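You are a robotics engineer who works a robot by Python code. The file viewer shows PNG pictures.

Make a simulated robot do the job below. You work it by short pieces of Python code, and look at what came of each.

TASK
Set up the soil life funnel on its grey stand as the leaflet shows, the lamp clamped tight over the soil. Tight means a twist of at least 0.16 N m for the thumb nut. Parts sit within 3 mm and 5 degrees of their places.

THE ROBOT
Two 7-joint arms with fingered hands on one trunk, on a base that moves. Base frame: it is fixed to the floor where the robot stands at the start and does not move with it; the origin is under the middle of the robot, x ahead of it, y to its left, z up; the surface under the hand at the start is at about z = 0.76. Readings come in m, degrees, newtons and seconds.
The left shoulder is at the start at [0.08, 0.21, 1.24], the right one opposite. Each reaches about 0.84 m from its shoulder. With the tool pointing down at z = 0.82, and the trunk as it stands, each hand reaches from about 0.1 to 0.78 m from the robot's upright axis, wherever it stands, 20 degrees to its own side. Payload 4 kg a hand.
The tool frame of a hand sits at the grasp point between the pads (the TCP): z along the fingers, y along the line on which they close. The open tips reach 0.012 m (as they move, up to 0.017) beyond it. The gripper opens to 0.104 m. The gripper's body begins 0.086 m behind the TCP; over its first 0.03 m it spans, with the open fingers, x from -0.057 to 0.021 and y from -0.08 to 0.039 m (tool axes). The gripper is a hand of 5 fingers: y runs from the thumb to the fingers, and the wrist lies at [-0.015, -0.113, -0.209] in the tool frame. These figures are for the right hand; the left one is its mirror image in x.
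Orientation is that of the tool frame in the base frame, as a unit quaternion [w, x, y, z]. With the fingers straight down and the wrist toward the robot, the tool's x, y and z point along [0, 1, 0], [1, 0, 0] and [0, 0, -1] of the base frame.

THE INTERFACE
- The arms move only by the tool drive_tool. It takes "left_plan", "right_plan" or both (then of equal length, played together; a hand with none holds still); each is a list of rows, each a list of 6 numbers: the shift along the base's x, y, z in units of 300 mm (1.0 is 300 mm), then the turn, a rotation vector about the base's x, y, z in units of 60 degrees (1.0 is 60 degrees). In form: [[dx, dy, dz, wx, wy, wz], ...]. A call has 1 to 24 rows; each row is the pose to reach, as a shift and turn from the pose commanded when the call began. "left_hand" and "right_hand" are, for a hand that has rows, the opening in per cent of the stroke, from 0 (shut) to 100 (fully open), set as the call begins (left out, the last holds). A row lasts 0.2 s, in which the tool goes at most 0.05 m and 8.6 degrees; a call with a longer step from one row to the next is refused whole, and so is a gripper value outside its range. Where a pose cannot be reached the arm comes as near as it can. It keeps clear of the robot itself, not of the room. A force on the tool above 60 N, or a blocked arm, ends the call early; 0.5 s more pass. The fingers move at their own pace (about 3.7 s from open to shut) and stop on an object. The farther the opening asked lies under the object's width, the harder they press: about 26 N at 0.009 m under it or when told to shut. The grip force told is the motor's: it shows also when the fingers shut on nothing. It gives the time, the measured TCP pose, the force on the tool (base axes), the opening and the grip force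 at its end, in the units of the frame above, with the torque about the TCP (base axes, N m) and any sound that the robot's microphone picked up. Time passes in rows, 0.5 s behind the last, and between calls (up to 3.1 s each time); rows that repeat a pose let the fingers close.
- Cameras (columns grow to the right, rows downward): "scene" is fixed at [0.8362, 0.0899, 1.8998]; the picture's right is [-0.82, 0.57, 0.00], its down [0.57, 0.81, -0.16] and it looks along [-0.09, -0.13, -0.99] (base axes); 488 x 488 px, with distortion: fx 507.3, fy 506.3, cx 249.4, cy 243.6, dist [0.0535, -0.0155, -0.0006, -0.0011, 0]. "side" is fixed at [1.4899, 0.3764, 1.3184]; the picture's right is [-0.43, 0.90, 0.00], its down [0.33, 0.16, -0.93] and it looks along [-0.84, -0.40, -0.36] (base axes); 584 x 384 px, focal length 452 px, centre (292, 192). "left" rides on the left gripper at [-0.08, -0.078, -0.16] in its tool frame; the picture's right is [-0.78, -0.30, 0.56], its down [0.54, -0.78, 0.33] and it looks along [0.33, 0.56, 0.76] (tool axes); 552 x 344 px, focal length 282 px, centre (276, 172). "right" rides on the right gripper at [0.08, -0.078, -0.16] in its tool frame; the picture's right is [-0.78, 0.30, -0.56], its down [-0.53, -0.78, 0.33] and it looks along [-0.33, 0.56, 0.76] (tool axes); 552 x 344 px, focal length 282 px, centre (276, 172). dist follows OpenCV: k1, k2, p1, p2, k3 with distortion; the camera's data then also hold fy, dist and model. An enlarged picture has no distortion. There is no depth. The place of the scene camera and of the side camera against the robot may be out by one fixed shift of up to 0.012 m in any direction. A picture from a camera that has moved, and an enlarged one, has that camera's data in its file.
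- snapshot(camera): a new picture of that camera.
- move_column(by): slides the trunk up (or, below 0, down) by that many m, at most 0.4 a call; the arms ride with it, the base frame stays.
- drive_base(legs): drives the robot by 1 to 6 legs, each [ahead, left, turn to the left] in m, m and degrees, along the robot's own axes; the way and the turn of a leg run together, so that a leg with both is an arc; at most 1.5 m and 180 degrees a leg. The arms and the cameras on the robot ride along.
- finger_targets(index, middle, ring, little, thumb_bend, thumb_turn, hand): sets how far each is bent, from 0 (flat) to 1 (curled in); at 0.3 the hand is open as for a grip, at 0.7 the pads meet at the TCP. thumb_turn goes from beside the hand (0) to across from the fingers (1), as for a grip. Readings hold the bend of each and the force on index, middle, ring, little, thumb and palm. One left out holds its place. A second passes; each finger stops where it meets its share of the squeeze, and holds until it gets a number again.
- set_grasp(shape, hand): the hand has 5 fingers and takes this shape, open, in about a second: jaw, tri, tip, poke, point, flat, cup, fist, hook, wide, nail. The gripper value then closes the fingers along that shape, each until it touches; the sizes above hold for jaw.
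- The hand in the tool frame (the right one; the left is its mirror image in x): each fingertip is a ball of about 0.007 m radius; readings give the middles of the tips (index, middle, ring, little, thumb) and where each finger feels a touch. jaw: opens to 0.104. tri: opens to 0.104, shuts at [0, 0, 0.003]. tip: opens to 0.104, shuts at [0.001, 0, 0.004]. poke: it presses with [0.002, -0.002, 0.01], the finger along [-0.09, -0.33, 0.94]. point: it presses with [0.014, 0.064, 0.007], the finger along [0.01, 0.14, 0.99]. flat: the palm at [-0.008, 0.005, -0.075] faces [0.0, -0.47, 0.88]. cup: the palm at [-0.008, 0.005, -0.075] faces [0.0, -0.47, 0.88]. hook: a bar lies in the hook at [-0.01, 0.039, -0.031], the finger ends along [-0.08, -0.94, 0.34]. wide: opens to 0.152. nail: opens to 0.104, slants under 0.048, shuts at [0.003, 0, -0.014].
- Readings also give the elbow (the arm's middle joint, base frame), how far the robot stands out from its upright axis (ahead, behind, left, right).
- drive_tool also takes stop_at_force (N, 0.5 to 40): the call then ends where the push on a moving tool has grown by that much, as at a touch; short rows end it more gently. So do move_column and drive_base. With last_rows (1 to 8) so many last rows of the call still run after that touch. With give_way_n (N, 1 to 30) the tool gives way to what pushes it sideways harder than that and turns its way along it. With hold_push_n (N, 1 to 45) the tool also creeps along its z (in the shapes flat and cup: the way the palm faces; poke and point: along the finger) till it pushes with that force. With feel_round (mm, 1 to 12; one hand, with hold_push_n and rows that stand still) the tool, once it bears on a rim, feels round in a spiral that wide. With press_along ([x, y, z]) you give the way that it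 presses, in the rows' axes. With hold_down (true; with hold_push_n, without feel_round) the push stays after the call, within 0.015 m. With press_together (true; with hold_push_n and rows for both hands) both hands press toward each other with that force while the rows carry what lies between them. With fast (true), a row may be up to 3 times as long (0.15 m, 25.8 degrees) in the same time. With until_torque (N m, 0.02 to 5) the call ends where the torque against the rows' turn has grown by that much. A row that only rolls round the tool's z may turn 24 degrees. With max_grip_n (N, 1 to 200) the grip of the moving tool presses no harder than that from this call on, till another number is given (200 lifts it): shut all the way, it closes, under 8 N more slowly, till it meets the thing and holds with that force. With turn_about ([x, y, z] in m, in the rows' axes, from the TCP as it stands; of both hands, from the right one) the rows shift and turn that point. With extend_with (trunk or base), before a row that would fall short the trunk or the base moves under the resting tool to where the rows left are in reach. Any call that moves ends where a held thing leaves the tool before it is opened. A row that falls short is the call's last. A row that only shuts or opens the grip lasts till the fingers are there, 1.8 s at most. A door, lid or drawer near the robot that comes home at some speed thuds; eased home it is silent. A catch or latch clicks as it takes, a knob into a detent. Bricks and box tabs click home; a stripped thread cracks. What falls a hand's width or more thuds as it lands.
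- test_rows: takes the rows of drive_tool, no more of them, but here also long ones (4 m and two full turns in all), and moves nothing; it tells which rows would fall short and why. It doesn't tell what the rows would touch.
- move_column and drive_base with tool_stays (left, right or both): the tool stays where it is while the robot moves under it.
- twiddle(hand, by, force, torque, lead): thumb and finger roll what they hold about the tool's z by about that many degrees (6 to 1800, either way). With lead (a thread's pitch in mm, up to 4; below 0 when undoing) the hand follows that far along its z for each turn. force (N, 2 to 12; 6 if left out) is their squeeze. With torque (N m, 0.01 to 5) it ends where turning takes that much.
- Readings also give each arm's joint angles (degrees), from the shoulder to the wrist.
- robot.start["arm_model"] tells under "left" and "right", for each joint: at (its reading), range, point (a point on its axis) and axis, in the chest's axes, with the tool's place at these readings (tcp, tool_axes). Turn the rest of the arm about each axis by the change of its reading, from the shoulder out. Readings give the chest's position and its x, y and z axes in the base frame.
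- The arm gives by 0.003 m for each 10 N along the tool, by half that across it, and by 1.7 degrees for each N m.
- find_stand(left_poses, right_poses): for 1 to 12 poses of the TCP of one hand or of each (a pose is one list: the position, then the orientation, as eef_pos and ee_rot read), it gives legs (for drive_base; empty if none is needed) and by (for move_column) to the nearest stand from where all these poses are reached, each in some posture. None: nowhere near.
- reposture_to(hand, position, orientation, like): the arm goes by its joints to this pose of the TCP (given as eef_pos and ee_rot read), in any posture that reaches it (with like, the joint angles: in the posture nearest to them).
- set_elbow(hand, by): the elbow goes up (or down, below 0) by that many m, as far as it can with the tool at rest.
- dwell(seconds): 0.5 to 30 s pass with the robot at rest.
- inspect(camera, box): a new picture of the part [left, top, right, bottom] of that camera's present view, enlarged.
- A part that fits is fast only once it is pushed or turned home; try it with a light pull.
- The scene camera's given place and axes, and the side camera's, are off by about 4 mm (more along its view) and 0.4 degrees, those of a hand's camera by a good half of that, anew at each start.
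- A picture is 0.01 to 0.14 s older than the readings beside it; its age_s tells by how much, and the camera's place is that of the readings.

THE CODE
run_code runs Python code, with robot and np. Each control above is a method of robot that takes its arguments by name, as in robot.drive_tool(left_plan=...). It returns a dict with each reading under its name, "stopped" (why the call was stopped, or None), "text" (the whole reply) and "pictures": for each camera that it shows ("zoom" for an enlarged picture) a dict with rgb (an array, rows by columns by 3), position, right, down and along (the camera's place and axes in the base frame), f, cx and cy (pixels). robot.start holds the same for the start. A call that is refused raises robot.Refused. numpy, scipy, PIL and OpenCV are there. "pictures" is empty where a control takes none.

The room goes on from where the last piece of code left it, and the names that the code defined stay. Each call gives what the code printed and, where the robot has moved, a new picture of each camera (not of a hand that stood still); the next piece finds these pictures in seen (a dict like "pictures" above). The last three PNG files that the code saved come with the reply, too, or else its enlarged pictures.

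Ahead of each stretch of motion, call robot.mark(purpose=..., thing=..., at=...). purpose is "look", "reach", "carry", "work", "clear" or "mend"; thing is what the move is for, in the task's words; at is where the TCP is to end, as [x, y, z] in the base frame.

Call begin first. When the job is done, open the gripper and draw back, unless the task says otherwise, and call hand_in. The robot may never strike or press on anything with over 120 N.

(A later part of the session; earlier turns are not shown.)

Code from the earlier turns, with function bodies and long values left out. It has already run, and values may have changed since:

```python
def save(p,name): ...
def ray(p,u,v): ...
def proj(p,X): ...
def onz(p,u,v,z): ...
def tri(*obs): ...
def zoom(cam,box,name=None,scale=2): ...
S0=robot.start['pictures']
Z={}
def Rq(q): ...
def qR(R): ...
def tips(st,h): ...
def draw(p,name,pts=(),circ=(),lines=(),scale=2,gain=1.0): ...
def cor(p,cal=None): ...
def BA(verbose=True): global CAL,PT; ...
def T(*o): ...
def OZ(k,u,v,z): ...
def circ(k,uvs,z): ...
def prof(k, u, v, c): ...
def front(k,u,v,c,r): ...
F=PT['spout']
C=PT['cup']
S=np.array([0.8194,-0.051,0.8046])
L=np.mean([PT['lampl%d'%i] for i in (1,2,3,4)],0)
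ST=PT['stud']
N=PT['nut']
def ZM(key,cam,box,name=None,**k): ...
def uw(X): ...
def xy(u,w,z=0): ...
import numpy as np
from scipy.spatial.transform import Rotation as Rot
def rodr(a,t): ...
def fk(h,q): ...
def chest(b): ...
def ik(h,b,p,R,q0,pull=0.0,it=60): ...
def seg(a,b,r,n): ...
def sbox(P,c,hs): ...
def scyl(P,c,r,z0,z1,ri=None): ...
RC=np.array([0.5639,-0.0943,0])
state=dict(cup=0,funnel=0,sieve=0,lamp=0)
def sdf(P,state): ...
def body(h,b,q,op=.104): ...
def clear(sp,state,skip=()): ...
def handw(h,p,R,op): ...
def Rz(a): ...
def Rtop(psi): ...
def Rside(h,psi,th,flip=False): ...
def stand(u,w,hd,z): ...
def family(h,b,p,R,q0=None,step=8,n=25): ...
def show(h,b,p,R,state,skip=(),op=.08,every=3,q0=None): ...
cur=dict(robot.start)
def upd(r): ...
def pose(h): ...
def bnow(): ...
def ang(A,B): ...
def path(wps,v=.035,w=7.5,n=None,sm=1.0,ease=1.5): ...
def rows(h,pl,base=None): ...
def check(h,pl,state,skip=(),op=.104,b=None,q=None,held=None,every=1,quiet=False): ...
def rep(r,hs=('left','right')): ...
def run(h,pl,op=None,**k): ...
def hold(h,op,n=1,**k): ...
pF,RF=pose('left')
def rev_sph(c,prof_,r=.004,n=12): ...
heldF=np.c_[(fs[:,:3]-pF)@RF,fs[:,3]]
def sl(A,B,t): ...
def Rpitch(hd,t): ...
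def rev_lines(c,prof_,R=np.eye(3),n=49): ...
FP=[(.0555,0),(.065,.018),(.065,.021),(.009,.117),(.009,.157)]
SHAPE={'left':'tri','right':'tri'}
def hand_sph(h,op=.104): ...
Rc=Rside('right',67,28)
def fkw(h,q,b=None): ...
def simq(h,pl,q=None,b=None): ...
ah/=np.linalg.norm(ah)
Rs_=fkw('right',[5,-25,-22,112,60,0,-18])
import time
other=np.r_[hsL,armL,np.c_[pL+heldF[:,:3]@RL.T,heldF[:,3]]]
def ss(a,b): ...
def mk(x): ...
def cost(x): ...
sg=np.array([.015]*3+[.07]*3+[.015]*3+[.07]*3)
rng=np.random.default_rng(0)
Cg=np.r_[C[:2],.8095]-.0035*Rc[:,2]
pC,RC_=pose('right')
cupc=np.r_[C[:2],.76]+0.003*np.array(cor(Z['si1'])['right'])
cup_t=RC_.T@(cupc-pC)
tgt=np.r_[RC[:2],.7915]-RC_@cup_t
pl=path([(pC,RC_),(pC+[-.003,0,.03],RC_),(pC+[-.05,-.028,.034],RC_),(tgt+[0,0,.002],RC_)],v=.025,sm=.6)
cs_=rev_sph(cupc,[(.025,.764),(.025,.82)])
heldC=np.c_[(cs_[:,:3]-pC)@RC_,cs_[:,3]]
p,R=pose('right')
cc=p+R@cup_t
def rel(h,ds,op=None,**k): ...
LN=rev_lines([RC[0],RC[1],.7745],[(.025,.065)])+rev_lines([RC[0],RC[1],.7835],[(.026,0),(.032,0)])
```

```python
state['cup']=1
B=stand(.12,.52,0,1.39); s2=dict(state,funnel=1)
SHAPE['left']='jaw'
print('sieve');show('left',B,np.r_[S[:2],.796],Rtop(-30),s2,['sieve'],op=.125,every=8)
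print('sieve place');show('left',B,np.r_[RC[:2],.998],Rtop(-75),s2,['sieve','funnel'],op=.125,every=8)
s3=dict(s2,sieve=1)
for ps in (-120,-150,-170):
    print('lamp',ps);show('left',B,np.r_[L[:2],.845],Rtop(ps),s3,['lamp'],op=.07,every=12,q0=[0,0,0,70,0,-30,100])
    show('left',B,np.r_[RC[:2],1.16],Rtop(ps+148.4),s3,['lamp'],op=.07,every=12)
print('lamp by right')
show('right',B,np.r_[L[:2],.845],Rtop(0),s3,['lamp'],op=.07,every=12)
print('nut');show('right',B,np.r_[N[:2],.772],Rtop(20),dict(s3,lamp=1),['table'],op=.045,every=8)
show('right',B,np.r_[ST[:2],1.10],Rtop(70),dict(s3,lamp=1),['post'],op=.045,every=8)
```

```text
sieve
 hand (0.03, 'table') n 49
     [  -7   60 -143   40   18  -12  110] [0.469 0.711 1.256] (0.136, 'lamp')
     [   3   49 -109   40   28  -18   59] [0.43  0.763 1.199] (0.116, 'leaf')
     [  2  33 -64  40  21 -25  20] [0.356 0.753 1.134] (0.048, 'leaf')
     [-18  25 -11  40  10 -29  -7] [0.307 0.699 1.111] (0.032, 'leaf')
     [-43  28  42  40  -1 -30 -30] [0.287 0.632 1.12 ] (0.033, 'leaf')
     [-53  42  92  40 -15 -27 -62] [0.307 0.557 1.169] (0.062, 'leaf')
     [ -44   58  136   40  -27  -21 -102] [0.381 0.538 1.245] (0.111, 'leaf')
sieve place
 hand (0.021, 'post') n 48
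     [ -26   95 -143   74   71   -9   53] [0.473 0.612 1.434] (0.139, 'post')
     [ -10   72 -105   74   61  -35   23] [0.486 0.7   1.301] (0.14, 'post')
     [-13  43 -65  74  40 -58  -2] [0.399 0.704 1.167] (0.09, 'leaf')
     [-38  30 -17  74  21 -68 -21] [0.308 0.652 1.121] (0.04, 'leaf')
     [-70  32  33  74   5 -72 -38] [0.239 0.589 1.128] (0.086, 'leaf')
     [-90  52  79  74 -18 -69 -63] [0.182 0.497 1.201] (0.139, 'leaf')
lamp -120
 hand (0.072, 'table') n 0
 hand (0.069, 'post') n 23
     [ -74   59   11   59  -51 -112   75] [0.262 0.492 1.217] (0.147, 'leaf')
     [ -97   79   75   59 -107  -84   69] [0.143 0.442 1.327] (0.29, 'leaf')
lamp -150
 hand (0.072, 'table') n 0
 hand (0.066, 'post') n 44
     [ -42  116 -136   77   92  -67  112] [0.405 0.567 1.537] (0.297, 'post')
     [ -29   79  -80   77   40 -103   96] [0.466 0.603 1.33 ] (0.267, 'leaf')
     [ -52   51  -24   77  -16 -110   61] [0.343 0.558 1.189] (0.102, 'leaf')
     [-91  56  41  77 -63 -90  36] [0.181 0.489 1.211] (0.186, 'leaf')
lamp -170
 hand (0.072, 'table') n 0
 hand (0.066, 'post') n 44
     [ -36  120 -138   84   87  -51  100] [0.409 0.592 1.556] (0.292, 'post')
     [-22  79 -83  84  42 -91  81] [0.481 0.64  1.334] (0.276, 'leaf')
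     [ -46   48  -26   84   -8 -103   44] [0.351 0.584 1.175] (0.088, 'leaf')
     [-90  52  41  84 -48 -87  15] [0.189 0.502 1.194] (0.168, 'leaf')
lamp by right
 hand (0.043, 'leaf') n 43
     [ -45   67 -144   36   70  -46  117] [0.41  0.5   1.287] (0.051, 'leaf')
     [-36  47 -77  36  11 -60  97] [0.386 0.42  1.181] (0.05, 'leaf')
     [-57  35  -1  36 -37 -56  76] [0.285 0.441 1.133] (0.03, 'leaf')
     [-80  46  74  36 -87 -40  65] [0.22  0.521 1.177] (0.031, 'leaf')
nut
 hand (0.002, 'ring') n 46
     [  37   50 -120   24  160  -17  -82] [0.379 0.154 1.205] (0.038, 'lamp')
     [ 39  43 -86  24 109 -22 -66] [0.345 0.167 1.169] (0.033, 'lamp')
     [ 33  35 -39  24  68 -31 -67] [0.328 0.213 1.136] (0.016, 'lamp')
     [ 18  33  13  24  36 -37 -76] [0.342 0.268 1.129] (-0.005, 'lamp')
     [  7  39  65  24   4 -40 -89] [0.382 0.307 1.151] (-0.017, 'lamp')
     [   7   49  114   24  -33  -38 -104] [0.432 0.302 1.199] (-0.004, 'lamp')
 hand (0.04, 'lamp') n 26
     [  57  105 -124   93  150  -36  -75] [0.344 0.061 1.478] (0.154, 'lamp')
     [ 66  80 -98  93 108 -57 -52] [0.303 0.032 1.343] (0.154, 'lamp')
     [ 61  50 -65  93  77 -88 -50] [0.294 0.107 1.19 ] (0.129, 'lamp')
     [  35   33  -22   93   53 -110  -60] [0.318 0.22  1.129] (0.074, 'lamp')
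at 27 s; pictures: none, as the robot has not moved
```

```python
SHAPE['left']='tri'
p0,A=pose('right'); q0=np.array(cur['right_joint angles'])
Rh=Rtop(85); pend=np.array([.41,-.06,.985])
def optimise(mk,x,sg,h,q0,qgoal,state,skip,op,other=None,T_=30,start=0,margin=.03,b=None):
    b=b or bnow()
    def cost(x):
        pl=mk(x); q=np.array(q0,float); c=0.0; L_=0
        for i,(p,R) in enumerate(pl):
            q2,e=ik(h,b,p,R,q,it=8); c+=max(0,np.abs(q2-q).max()-14)*.2+e*300; L_+=np.linalg.norm(q2-q); q=q2
            if i>=start:
                hw=handw(h,p,R,op); c+=300*max(0,margin-clear(hw,state,skip)[0])
                if other is not None: c+=300*max(0,.04-ss(hw,other))
        return c+L_/20+np.linalg.norm(q-np.array(qgoal))/8+len(pl)*.4
    best=cost(x); t0=time.time()
    while time.time()-t0<T_:
        y=x+sg*rng.normal(size=len(x))*(rng.random(len(x))<.4)*rng.choice([.4,1,2]); c=cost(y)
        if c<best: best,x=c,y
    print('best',best,x); return x
def mk(x):
    Ra=Rot.from_rotvec(x[3:6]).as_matrix()@Rs_[1]; Rb=Rot.from_rotvec(x[9:12]).as_matrix()@Rc
    return path([(p0,A),(p0-.05*ah+[0,0,.012],A),(x[6:9],Rb),(x[0:3],Ra),(pend,Rh)],w=8.4,v=.04,ease=1,sm=.7)
x=optimise(mk,np.array([.43,-.04,.93,0.1,0,0.2,.46,-.08,.87,0,0,0.1]),sg,'right',q0,[10,10,-20,115,45,-95,-30],state,['sbase','cup'],.08,other,start=2)
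plB=mk(x); q=check('right',plB,state,op=.08); print(min(ss(handw('right',p,R,.14),other) for p,R in plB))
```

```text
best 23.987736799839848 [ 0.4268  0.0028  0.9357  0.0847  0.1041  0.1801  0.4515 -0.0621  0.8266
 -0.0185 -0.066   0.1295]
0 [ 0.545 -0.106  0.827] [-11  -1 -15  82 113  41 -30]  (0.015, 'cup') (0.056, 'box') 
1 [ 0.508 -0.11   0.833] [-11  -9 -15  89 110  40 -29]  (0.029, 'cup') (0.054, 'box') 
2 [ 0.478 -0.085  0.83 ] [-13 -13 -17  90 102  40 -22]  (0.031, 'cup') (0.053, 'box') 
3 [ 0.452 -0.059  0.833] [-15 -17 -19  91  94  39 -16]  (0.03, 'box') (0.063, 'box') 
4 [ 0.445 -0.045  0.855] [-17 -19 -16  95  89  31 -17]  (0.038, 'box') (0.068, 'box') 
5 [ 0.44  -0.032  0.877] [-19 -21 -12  98  85  23 -18]  (0.043, 'ring') (0.073, 'box') 
6 [ 0.435 -0.019  0.899] [-21 -22  -8 102  82  14 -19]  (0.031, 'ring') (0.08, 'box') 
7 [ 0.43  -0.006  0.921] [-23 -22  -4 105  80   5 -20]  (0.03, 'ring') (0.09, 'box') 
8 [ 0.426 -0.     0.937] [-10 -22  -9 108  66 -10 -15]  (0.033, 'ring') (0.106, 'box') 
9 [ 0.424 -0.006  0.943] [ -2 -21 -10 112  53 -23  -8]  (0.035, 'ring') (0.13, 'box') 
10 [ 0.423 -0.012  0.948] [ -1 -18  -9 116  45 -34  -6]  (0.038, 'ring') (0.148, 'box') 
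11 [ 0.421 -0.019  0.953] [ -1 -14  -7 118  40 -45  -5]  (0.036, 'ring') (0.141, 'table') 
12 [ 0.419 -0.025  0.958] [ -1  -9  -6 120  36 -56  -5]  (0.036, 'ring') (0.13, 'box') 
13 [ 0.418 -0.031  0.963] [ -1  -4  -5 121  33 -66  -7]  (0.04, 'ring') (0.111, 'box') 
14 [ 0.416 -0.038  0.968] [ -2   2  -5 122  30 -76  -8]  (0.045, 'ring') (0.094, 'box') 
15 [ 0.414 -0.044  0.973] [ -2   8  -6 121  28 -85 -10]  (0.049, 'ring') (0.081, 'box') 
16 [ 0.413 -0.05   0.978] [ -3  13  -7 121  25 -94 -13]  (0.051, 'ring') (0.074, 'box') 
17 [ 0.411 -0.057  0.983] [  -3   19   -9  119   23 -101  -16]  (0.053, 'ring') (0.072, 'box') 
18 [ 0.41  -0.06   0.985] [  -4   21  -10  119   22 -105  -17]  (0.054, 'ring') (0.074, 'box') 
rows 19 worst (0.015, 'cup') elbow [ 0.167 -0.206  0.953]
0.14152568210863636
at 27 s; pictures: none, as the robot has not moved
```

```python
t=robot.test_rows(right_plan=rows('right',plB));print(t['text'])
assert t['text'].startswith('every')
robot.mark(purpose='clear',thing='cup',at=[float(x) for x in pend])
r=hold('right',74)
r=run('right',plB)
assert r['stopped'] is None
robot.mark(purpose='reach',thing='funnel',at=[0.41,-0.02,1.09])
r=upd(robot.move_column(by=0.15,tool_stays='left')); rep(r)
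r=upd(robot.set_grasp(shape='wide',hand='right')); SHAPE['right']='wide'; print(cur['right_fingertips'],cur['right_gripper_width'])
p,R=pose('left'); dR=R@RF.T; fc=p+dR@(np.r_[F[:2],.76]-pF)
Z['l1']=dict(robot.snapshot(camera='left')['pictures']['left'],cam='left'); draw(cor(Z['l1']),'a.png',lines=rev_lines(fc,FP,dR),gain=1.5)
Z['r1']=dict(robot.snapshot(camera='right')['pictures']['right'],cam='right'); draw(cor(Z['r1']),'b.png',lines=rev_lines(fc,FP,dR),gain=1.5)
c=proj(S0['side'],fc-[0,0,.07]); ZM('si1','side',[c[0]-45,c[1]-42,c[0]+45,c[1]+42],'c.png',lines=rev_lines(fc,FP,dR),gain=1.3)
```

```text
every row is in reach
right fingertips at the last pose, as now bent (base frame): [[0.424, -0.035, 0.98], [0.435, -0.048, 0.98], [0.423, -0.082, 1.049], [0.431, -0.091, 1.055], [0.386, -0.081, 0.981]]
t 28.7 stopped None chest [0.0004, 0.0017, 1.24]
right [0.5622, -0.1, 0.8227] [-0.113, 0.837, 0.19, 0.5] F [-0.2, 0.6, 0.5] T [-0.03, -0.02, -0.04] w 0.08 0.0 [0.0, 0.0, 0.1, 0.0, 0.0, 0.0] q [-11.4, 2.1, -16.0, 78.2, 112.6, 42.3, -27.9] el [0.0729, -0.2175, 0.9408]
[[0.0081, 0.0466, 0.0043], [-0.008, 0.0446, 0.0037], [-0.0247, -0.0076, -0.0567], [-0.0376, -0.0084, -0.0634], [-0.0002, -0.0464, 0.003]]
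t 32.9 stopped None chest [0.0006, 0.0017, 1.2399]
right [0.4092, -0.0601, 0.9853] [-0.002, 0.393, 0.92, 0.001] F [0.3, 0.0, -1.0] T [0.03, 0.01, 0.0] w 0.0801 0.0 [0.0, 0.1, 0.1, 0.0, 0.0, 0.1] q [0.0, 21.3, -15.2, 119.4, 22.7, -104.5, -14.9] el [0.1741, -0.2165, 0.9544]
 err mm [-0.8 -0.1  0.3] deg 0.26
t 35.6 stopped None chest [0.0025, 0.0004, 1.3898]
left [0.4107, 0.1604, 1.0384] [0.571, 0.431, 0.52, -0.467] F [-0.2, 0.3, -0.5] T [-0.03, 0.0, -0.04] w 0.0099 22.4 [11.1, 9.6, 0.0, 0.0, 20.6, 0.0] q [18.4, -9.3, 14.2, 77.5, 102.0, -77.8, -20.3] el [0.0182, 0.1851, 1.0988]
right [0.4105, -0.0592, 1.1342] [-0.003, 0.394, 0.919, 0.002] F [0.3, -0.3, 0.4] T [-0.01, -0.01, -0.01] w 0.0801 0.1 [0.0, 0.1, 0.0, 0.1, 0.1, 0.1] q [0.2, 21.2, -15.5, 119.4, 22.8, -104.3, -14.8] el [0.1687, -0.215, 1.1034]
[[0.0063, 0.0818, -0.0138], [-0.0107, 0.0809, -0.0119], [-0.03, 0.0743, -0.0118], [-0.0461, 0.0679, -0.0279], [-0.0001, -0.0831, -0.0128]] 0.1497
at 37 s; pictures: scene, right, side, a.png, b.png, c.png
```

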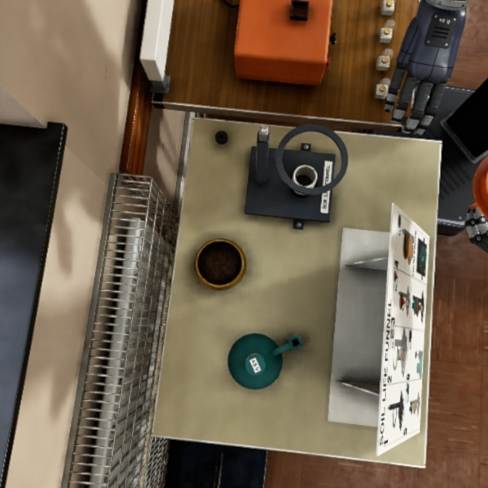

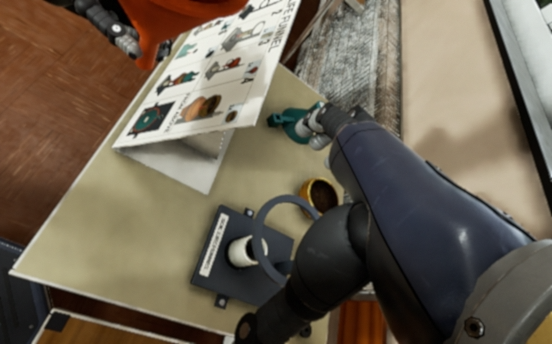

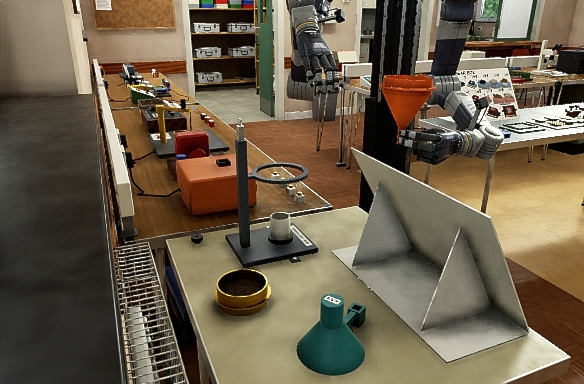

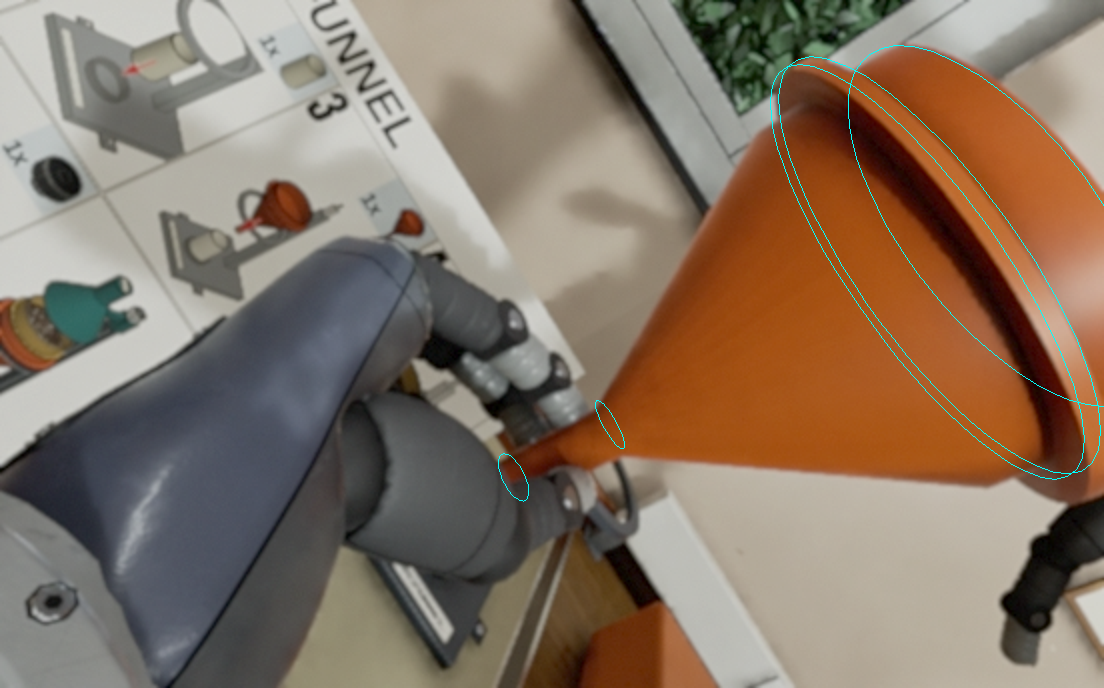

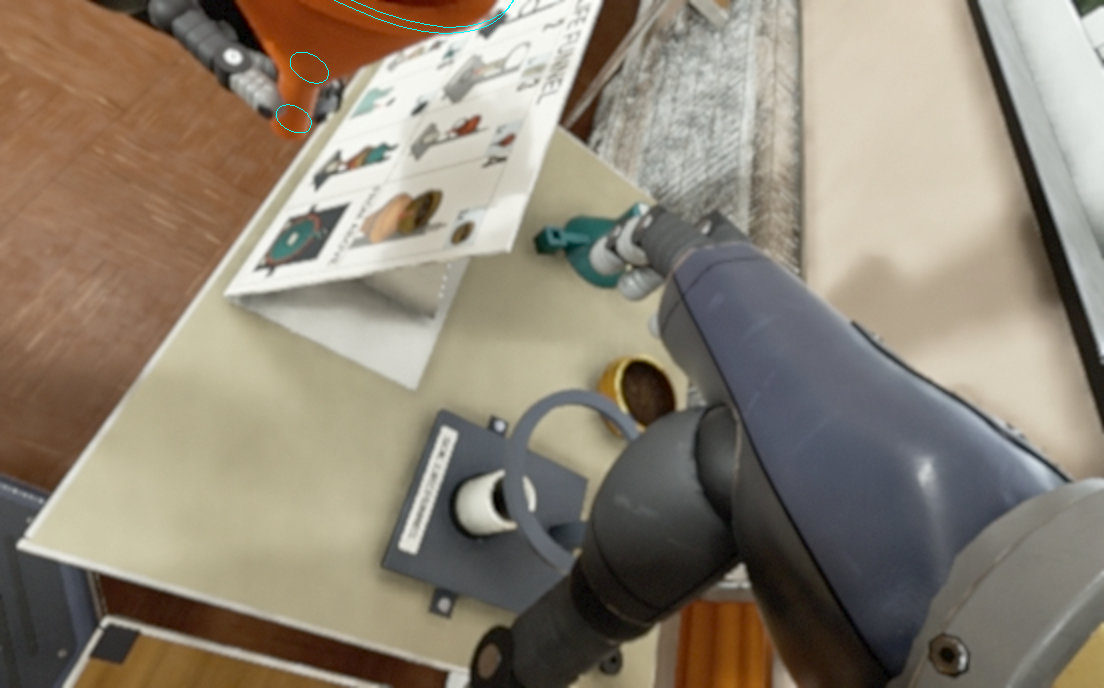

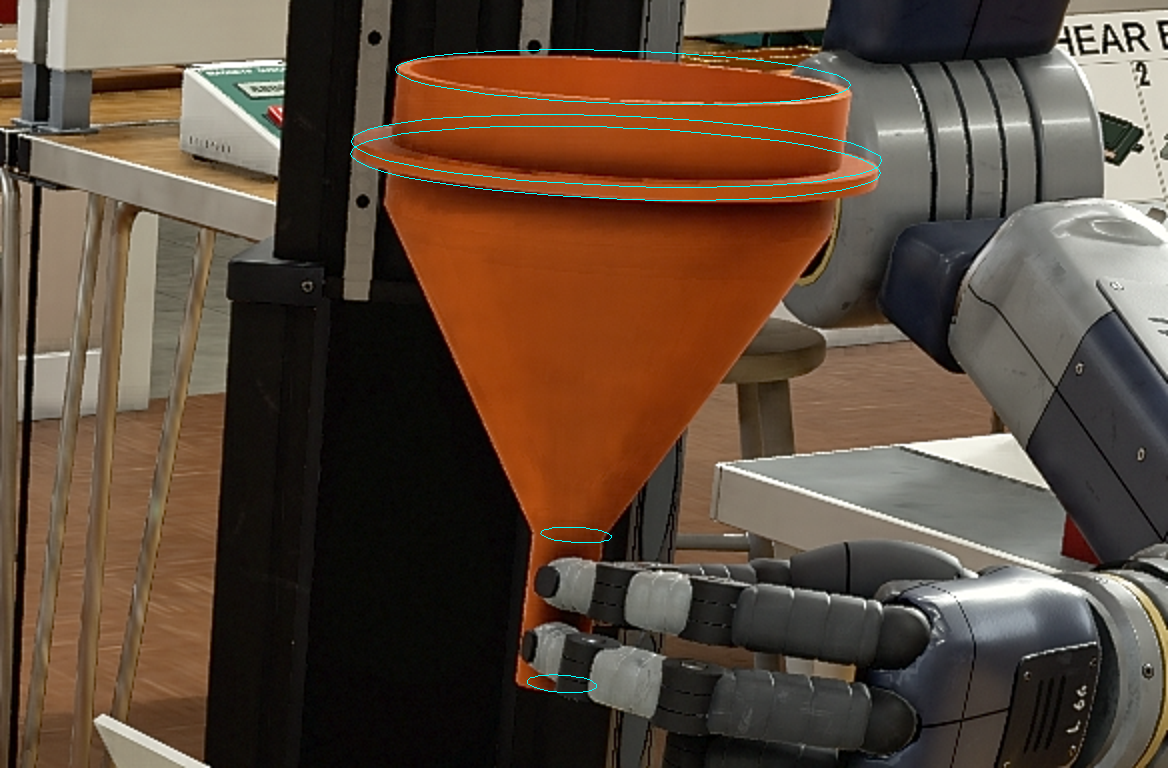

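```python
pL,RL=pose('left'); pR,RR=pose('right')
f_t=RF.T@(np.r_[F[:2],.76]-pF)      # rim centre in left tool
RL2=Rz(18)@RL
rim=pR+RR@[-.0055,0,0]; rim[2]=1.10
pL2=rim-RL2@f_t
pl=path([(pL,RL),(np.array([.39,.09,.972]),sl(RL,RL2,.3)),(pL2,RL2)],v=.035)
check('left',pl,state,op=.015,held=heldF)
hsR,armR,_=body('right',bnow(),cur['right_joint angles'],.15); oth=np.r_[hsR,armR]
m=[round(min(ss(np.c_[p+heldF[:,:3]@R.T,heldF[:,3]],oth),ss(handw('left',p,R,.015),oth)),3) for p,R in pl];print(m)
t=robot.test_rows(left_plan=rows('left',pl));print(t['text'])
assert t['text'].startswith('every') and min(m)>.02
robot.mark(purpose='carry',thing='funnel',at=[float(x) for x in pL2])
r=upd(robot.drive_tool(left_plan=rows('left',pl),right_plan=[[0]*6]*len(pl),right_hand=86)); rep(r); print(cur['right_fingertips'])
p,R=pose('left'); dR=R@RF.T; fc=p+dR@(np.r_[F[:2],.76]-pF); print(fc)
Z['r1']=dict(robot.snapshot(camera='right')['pictures']['right'],cam='right'); draw(cor(Z['r1']),'b.png',lines=rev_lines(fc,FP,dR),gain=1.5)
c=proj(S0['side'],fc-[0,0,.05]); ZM('si1','side',[c[0]-45,c[1]-42,c[0]+45,c[1]+42],'c.png',lines=rev_lines(fc,FP,dR),gain=1.3)
c=proj(S0['scene'],fc); ZM('sc1','scene',[c[0]-55,c[1]-55,c[0]+55,c[1]+55],'a.png',lines=rev_lines(fc,FP,dR),gain=1.3)
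```

```text
0 [0.408 0.151 1.03 ] [ 18 -10  13  76 103 -76 -23]  (0.095, 'leaf') (0.265, 'leaf') (0.102, 'leaf')
1 [0.402 0.132 1.012] [ 17 -13   9  74 107 -72 -29]  (0.08, 'leaf') (0.249, 'leaf') (0.089, 'leaf')
2 [0.395 0.108 0.989] [ 17 -15   4  71 113 -68 -36]  (0.062, 'leaf') (0.227, 'table') (0.08, 'leaf')
3 [0.393 0.079 0.973] [ 18 -16  -3  68 119 -62 -44]  (0.047, 'leaf') (0.204, 'table') (0.079, 'leaf')
4 [0.397 0.046 0.969] [ 20 -18 -12  68 127 -56 -52]  (0.047, 'leaf') (0.185, 'table') (0.076, 'leaf')
5 [0.402 0.013 0.967] [ 23 -18 -23  67 136 -50 -61]  (0.056, 'leaf') (0.167, 'table') (0.08, 'leaf')
6 [ 0.408 -0.021  0.966] [ 30 -19 -35  64 146 -46 -72]  (0.071, 'leaf') (0.152, 'table') (0.091, 'leaf')
7 [ 0.412 -0.047  0.964] [ 38 -19 -46  61 153 -45 -81]  (0.068, 'ring') (0.142, 'table') (0.079, 'ring')
8 [ 0.414 -0.06   0.963] [ 43 -19 -52  60 156 -45 -85]  (0.062, 'ring') (0.137, 'table') (0.074, 'ring')
rows 9 worst (0.047, 'leaf') elbow [-0.011  0.147  1.11 ]
[0.083, 0.07, 0.064, 0.054, 0.042, 0.037, 0.04, 0.044, 0.048]
every row is in reach
left fingertips at the last pose, as now bent (base frame): [[0.423, -0.058, 0.972], [0.425, -0.06, 0.955], [0.38, -0.008, 0.933], [0.377, -0.004, 0.92], [0.403, -0.07, 0.963]]
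t 39.4 stopped None chest [0.0022, -0.0012, 1.3905]
left [0.4124, -0.0609, 0.9622] [0.633, 0.344, 0.582, -0.377] F [-0.3, -0.2, -0.8] T [0.0, -0.02, 0.02] w 0.0099 22.1 [11.6, 9.1, 0.0, 0.1, 20.6, 0.1] q [53.2, -24.9, -50.0, 60.2, 138.1, -48.3, -75.5] el [-0.0158, 0.1091, 1.1243]
right [0.4101, -0.0585, 1.1354] [-0.003, 0.394, 0.919, 0.003] F [0.0, -0.4, 0.7] T [-0.02, 0.03, -0.01] w 0.1302 0.0 [0.0, 0.0, 0.1, 0.1, 0.1, 0.0] q [0.2, 21.3, -15.5, 119.4, 22.8, -104.4, -14.7] el [0.1737, -0.2155, 1.1046]
[[0.0058, 0.0716, -0.0053], [-0.0107, 0.0732, -0.0033], [-0.0273, 0.0728, -0.0079], [-0.0436, 0.0691, -0.0276], [-0.0001, -0.073, -0.0063]]
[ 0.4138 -0.0634  1.099 ]
at 39 s; pictures: scene, right, left, side, b.png, c.png, a.png
```

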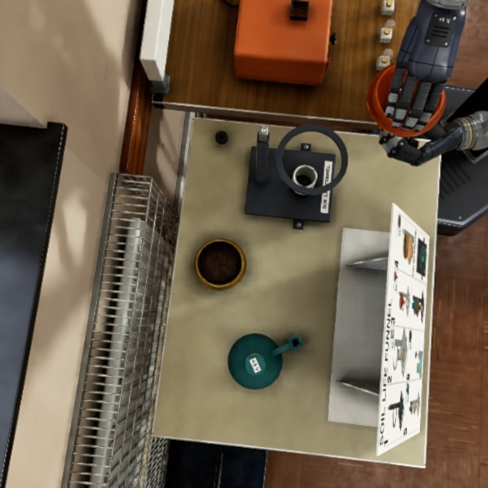

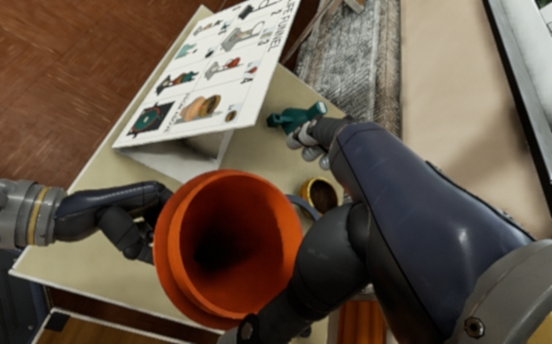

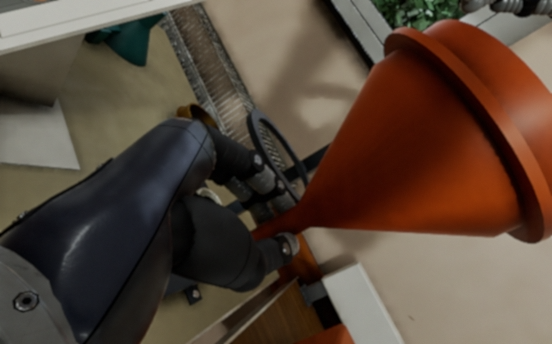

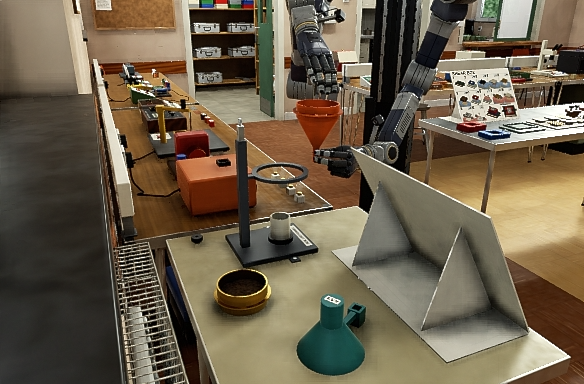

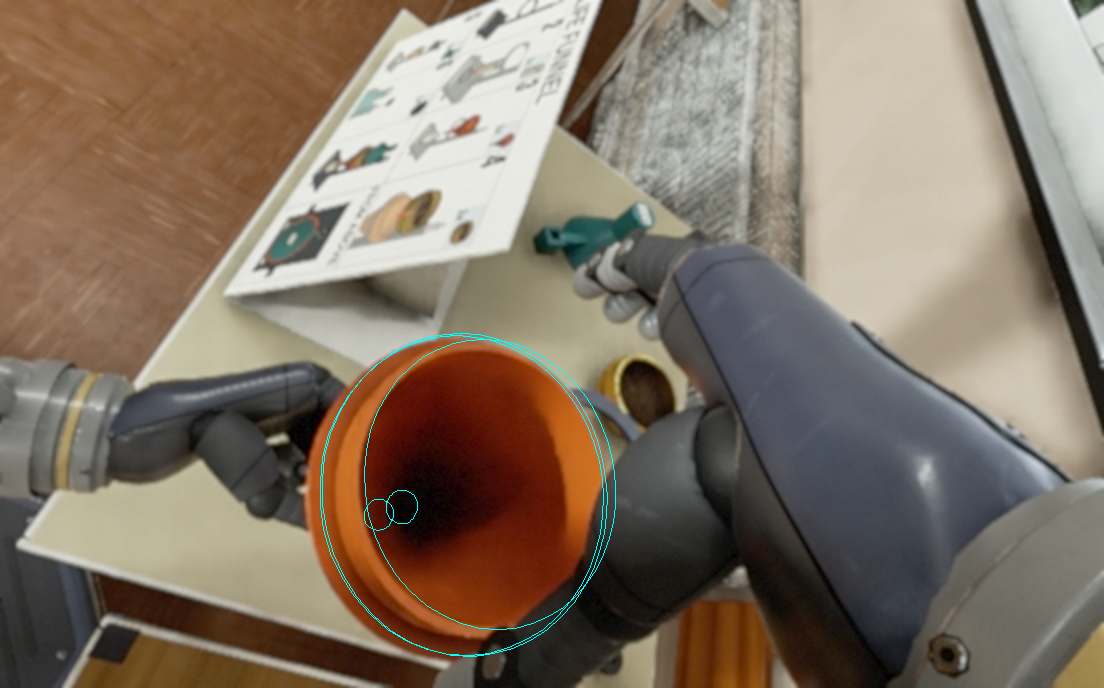

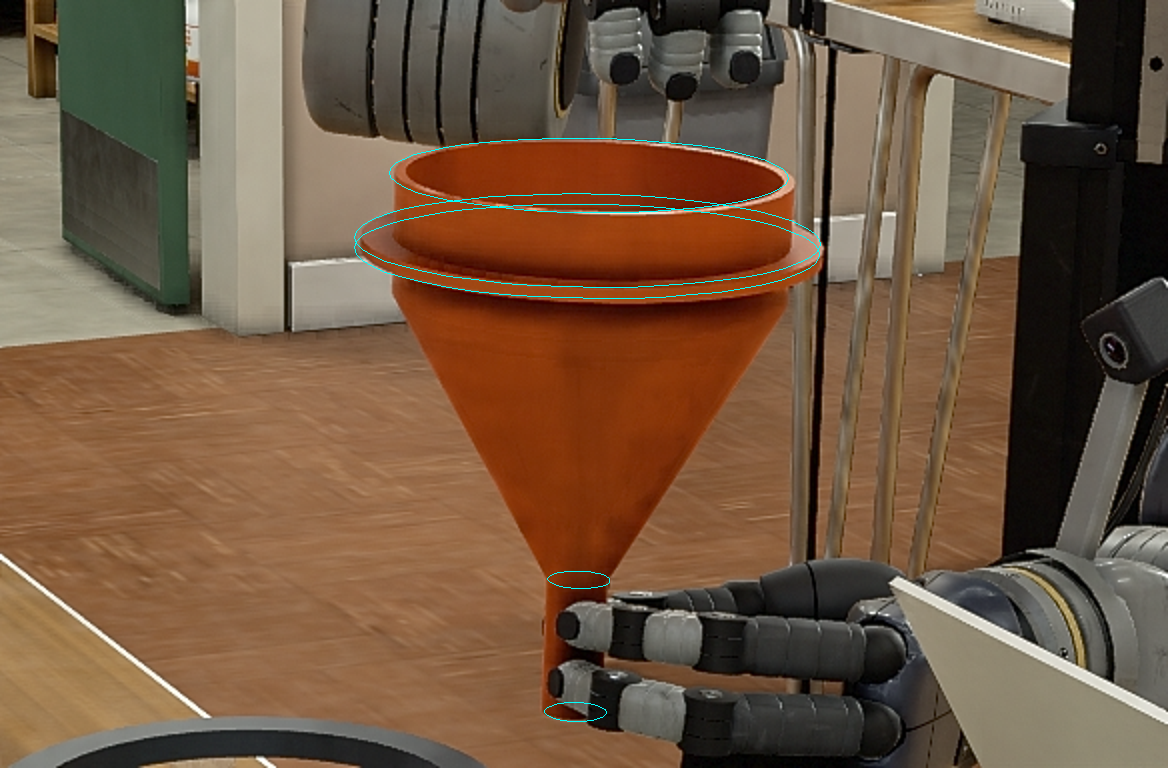

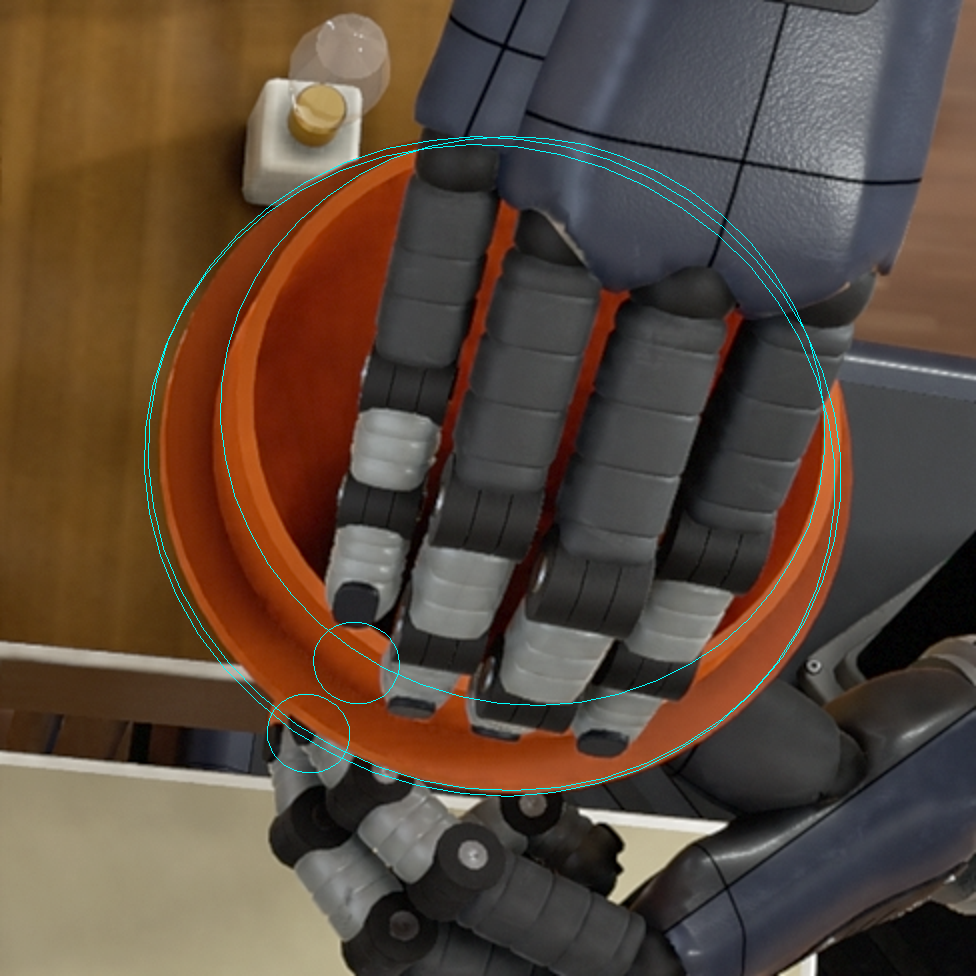

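```python
rim=np.array([0.4112,-0.0628,1.098])
g=rim-Rh@[-.0055,0,0]-[0,0,.0085]
robot.mark(purpose='reach',thing='funnel',at=[float(x) for x in g])
r=run('right',path([pose('right'),(g,Rh)],v=.02),op=83)
r=hold('right',0,max_grip_n=14); print(cur.get('right_touch')); rep(r,['left'])
ZM('si1','side',[270,72,360,156],'c.png',gain=1.3)
```

```text
t 40.9 stopped None chest [0.002, -0.001, 1.3905]
right [0.4085, -0.0587, 1.0894] [0.001, 0.395, 0.919, 0.002] F [0.6, -0.3, 0.7] T [0.03, -0.02, 0.01] w 0.1258 0.1 [0.0, 0.1, 0.2, 0.0, 0.1, 0.0] q [1.0, 12.5, -16.3, 117.5, 19.8, -94.9, -19.8] el [0.129, -0.2157, 1.0927]
 err mm [ 1.1  0.1 -0.1] deg 0.34
t 42.6 stopped None chest [0.002, -0.001, 1.3905]
right [0.4075, -0.0595, 1.0915] [0.0, 0.389, 0.921, -0.002] F [-0.7, -1.1, 4.3] T [-0.1, 0.1, -0.02] w 0.1072 7.8 [3.1, 2.8, 1.8, 0.1, 8.8, 0.0] q [0.9, 13.2, -16.4, 117.5, 19.9, -95.9, -19.7] el [0.132, -0.2137, 1.0956]
[[0.0057, 0.0586, 0.0028], [-0.0108, 0.0577, 0.0042], [-0.0262, 0.0545, 0.0004], [-0.0433, 0.0544, -0.0175], [0.0018, -0.0644, -0.0002]]
[[0.006, 0.0505, -0.0081], [-0.0113, 0.055, 0.0066], [-0.0258, 0.0494, -0.0008], None, [0.0022, -0.0583, -0.0029]]
t 42.6 stopped None chest [0.002, -0.001, 1.3905]
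left [0.413, -0.0593, 0.9616] [0.633, 0.345, 0.583, -0.376] F [1.7, 1.3, -5.7] T [0.05, 0.03, 0.02] w 0.0098 21.6 [11.2, 10.9, 0.0, 0.0, 21.0, 0.1] q [53.4, -24.8, -50.0, 60.1, 138.2, -48.3, -75.6] el [-0.0149, 0.1067, 1.1255]
at 43 s; pictures: scene, right, side, c.png
```

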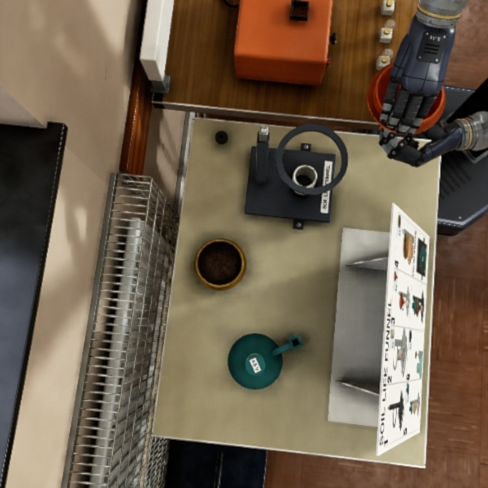

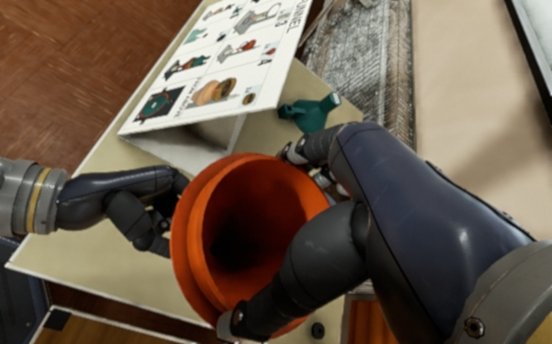

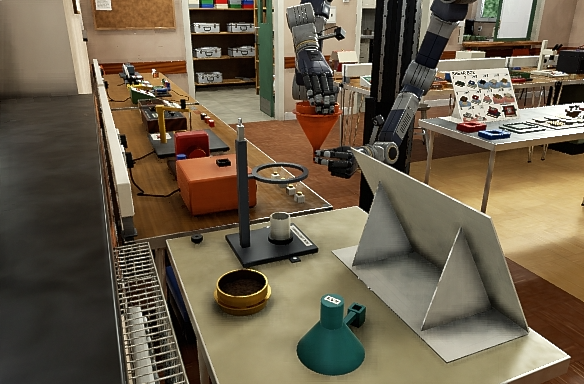

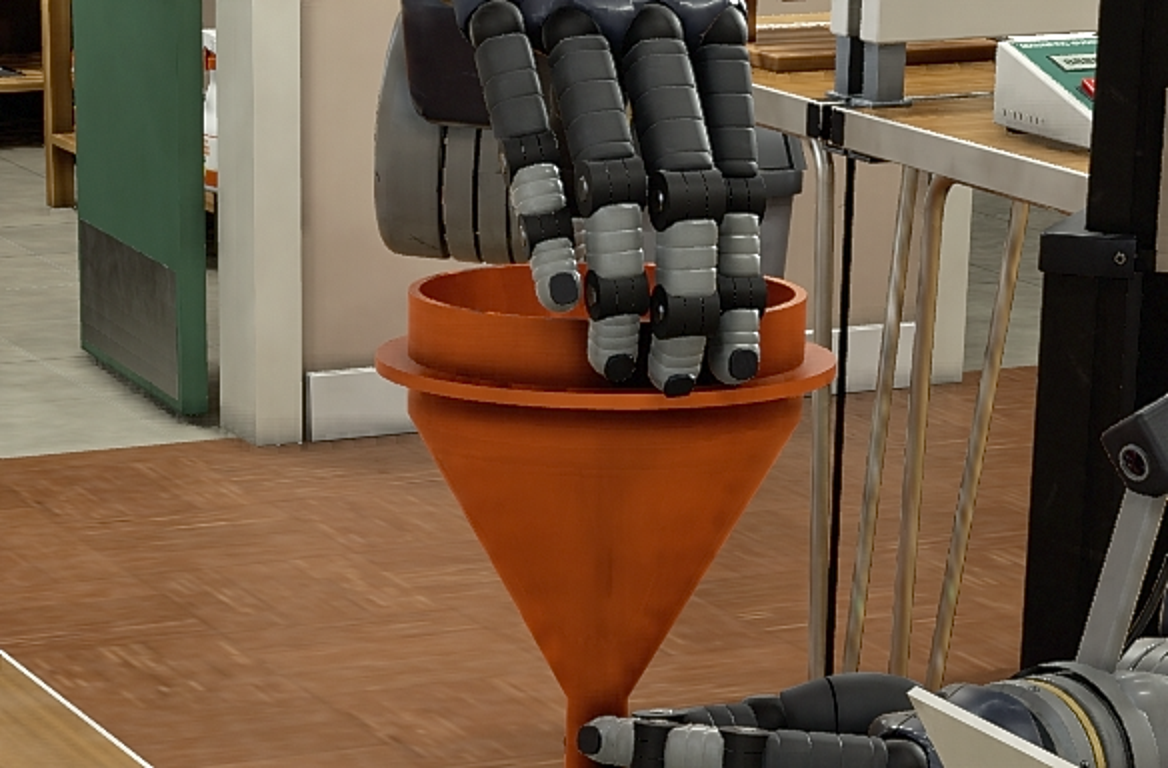

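```python
robot.mark(purpose='clear',thing='funnel',at=[float(x) for x in pose('left')[0]])
r=hold('left',42); rep(r,['right']); print(cur['right_fingertips'],cur.get('right_touch'))
ZM('si1','side',[270,85,360,169],'c.png',gain=1.3)
```

```text
t 44.5 stopped None chest [0.002, -0.001, 1.3905]
left [0.412, -0.0595, 0.9628] [0.633, 0.344, 0.582, -0.377] F [0.0, 0.2, -0.4] T [-0.02, 0.01, -0.02] w 0.044 0.0 [0.1, 0.0, 0.0, 0.0, 0.0, 0.0] q [53.0, -24.8, -49.7, 60.3, 138.1, -48.4, -75.4] el [-0.0156, 0.1072, 1.1232]
[[-0.0085, 0.0284, 0.0036], [0.0079, 0.0294, 0.0033], [0.0248, -0.0067, -0.0551], [0.035, -0.0075, -0.0623], [0.0004, -0.0298, 0.0028]]
t 44.5 stopped None chest [0.002, -0.001, 1.3905]
right [0.4075, -0.0588, 1.0892] [0.0, 0.389, 0.921, -0.001] F [-0.3, -0.1, -1.0] T [0.0, -0.01, -0.01] w 0.108 14.2 [8.6, 4.9, 3.0, 0.0, 16.5, 0.0] q [0.9, 12.9, -16.4, 117.3, 19.9, -95.4, -20.0] el [0.1269, -0.2149, 1.0934]
[[0.0064, 0.0573, 0.0034], [-0.0108, 0.0577, 0.0042], [-0.0262, 0.0545, 0.0004], [-0.0438, 0.0555, -0.0194], [0.0011, -0.0629, -0.0003]] [[0.0059, 0.0497, -0.0074], [-0.0118, 0.0568, 0.0084], [-0.0261, 0.0487, 0.0002], None, [0.0006, -0.0583, -0.0016]]
at 45 s; pictures: scene, left, side, c.png
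```

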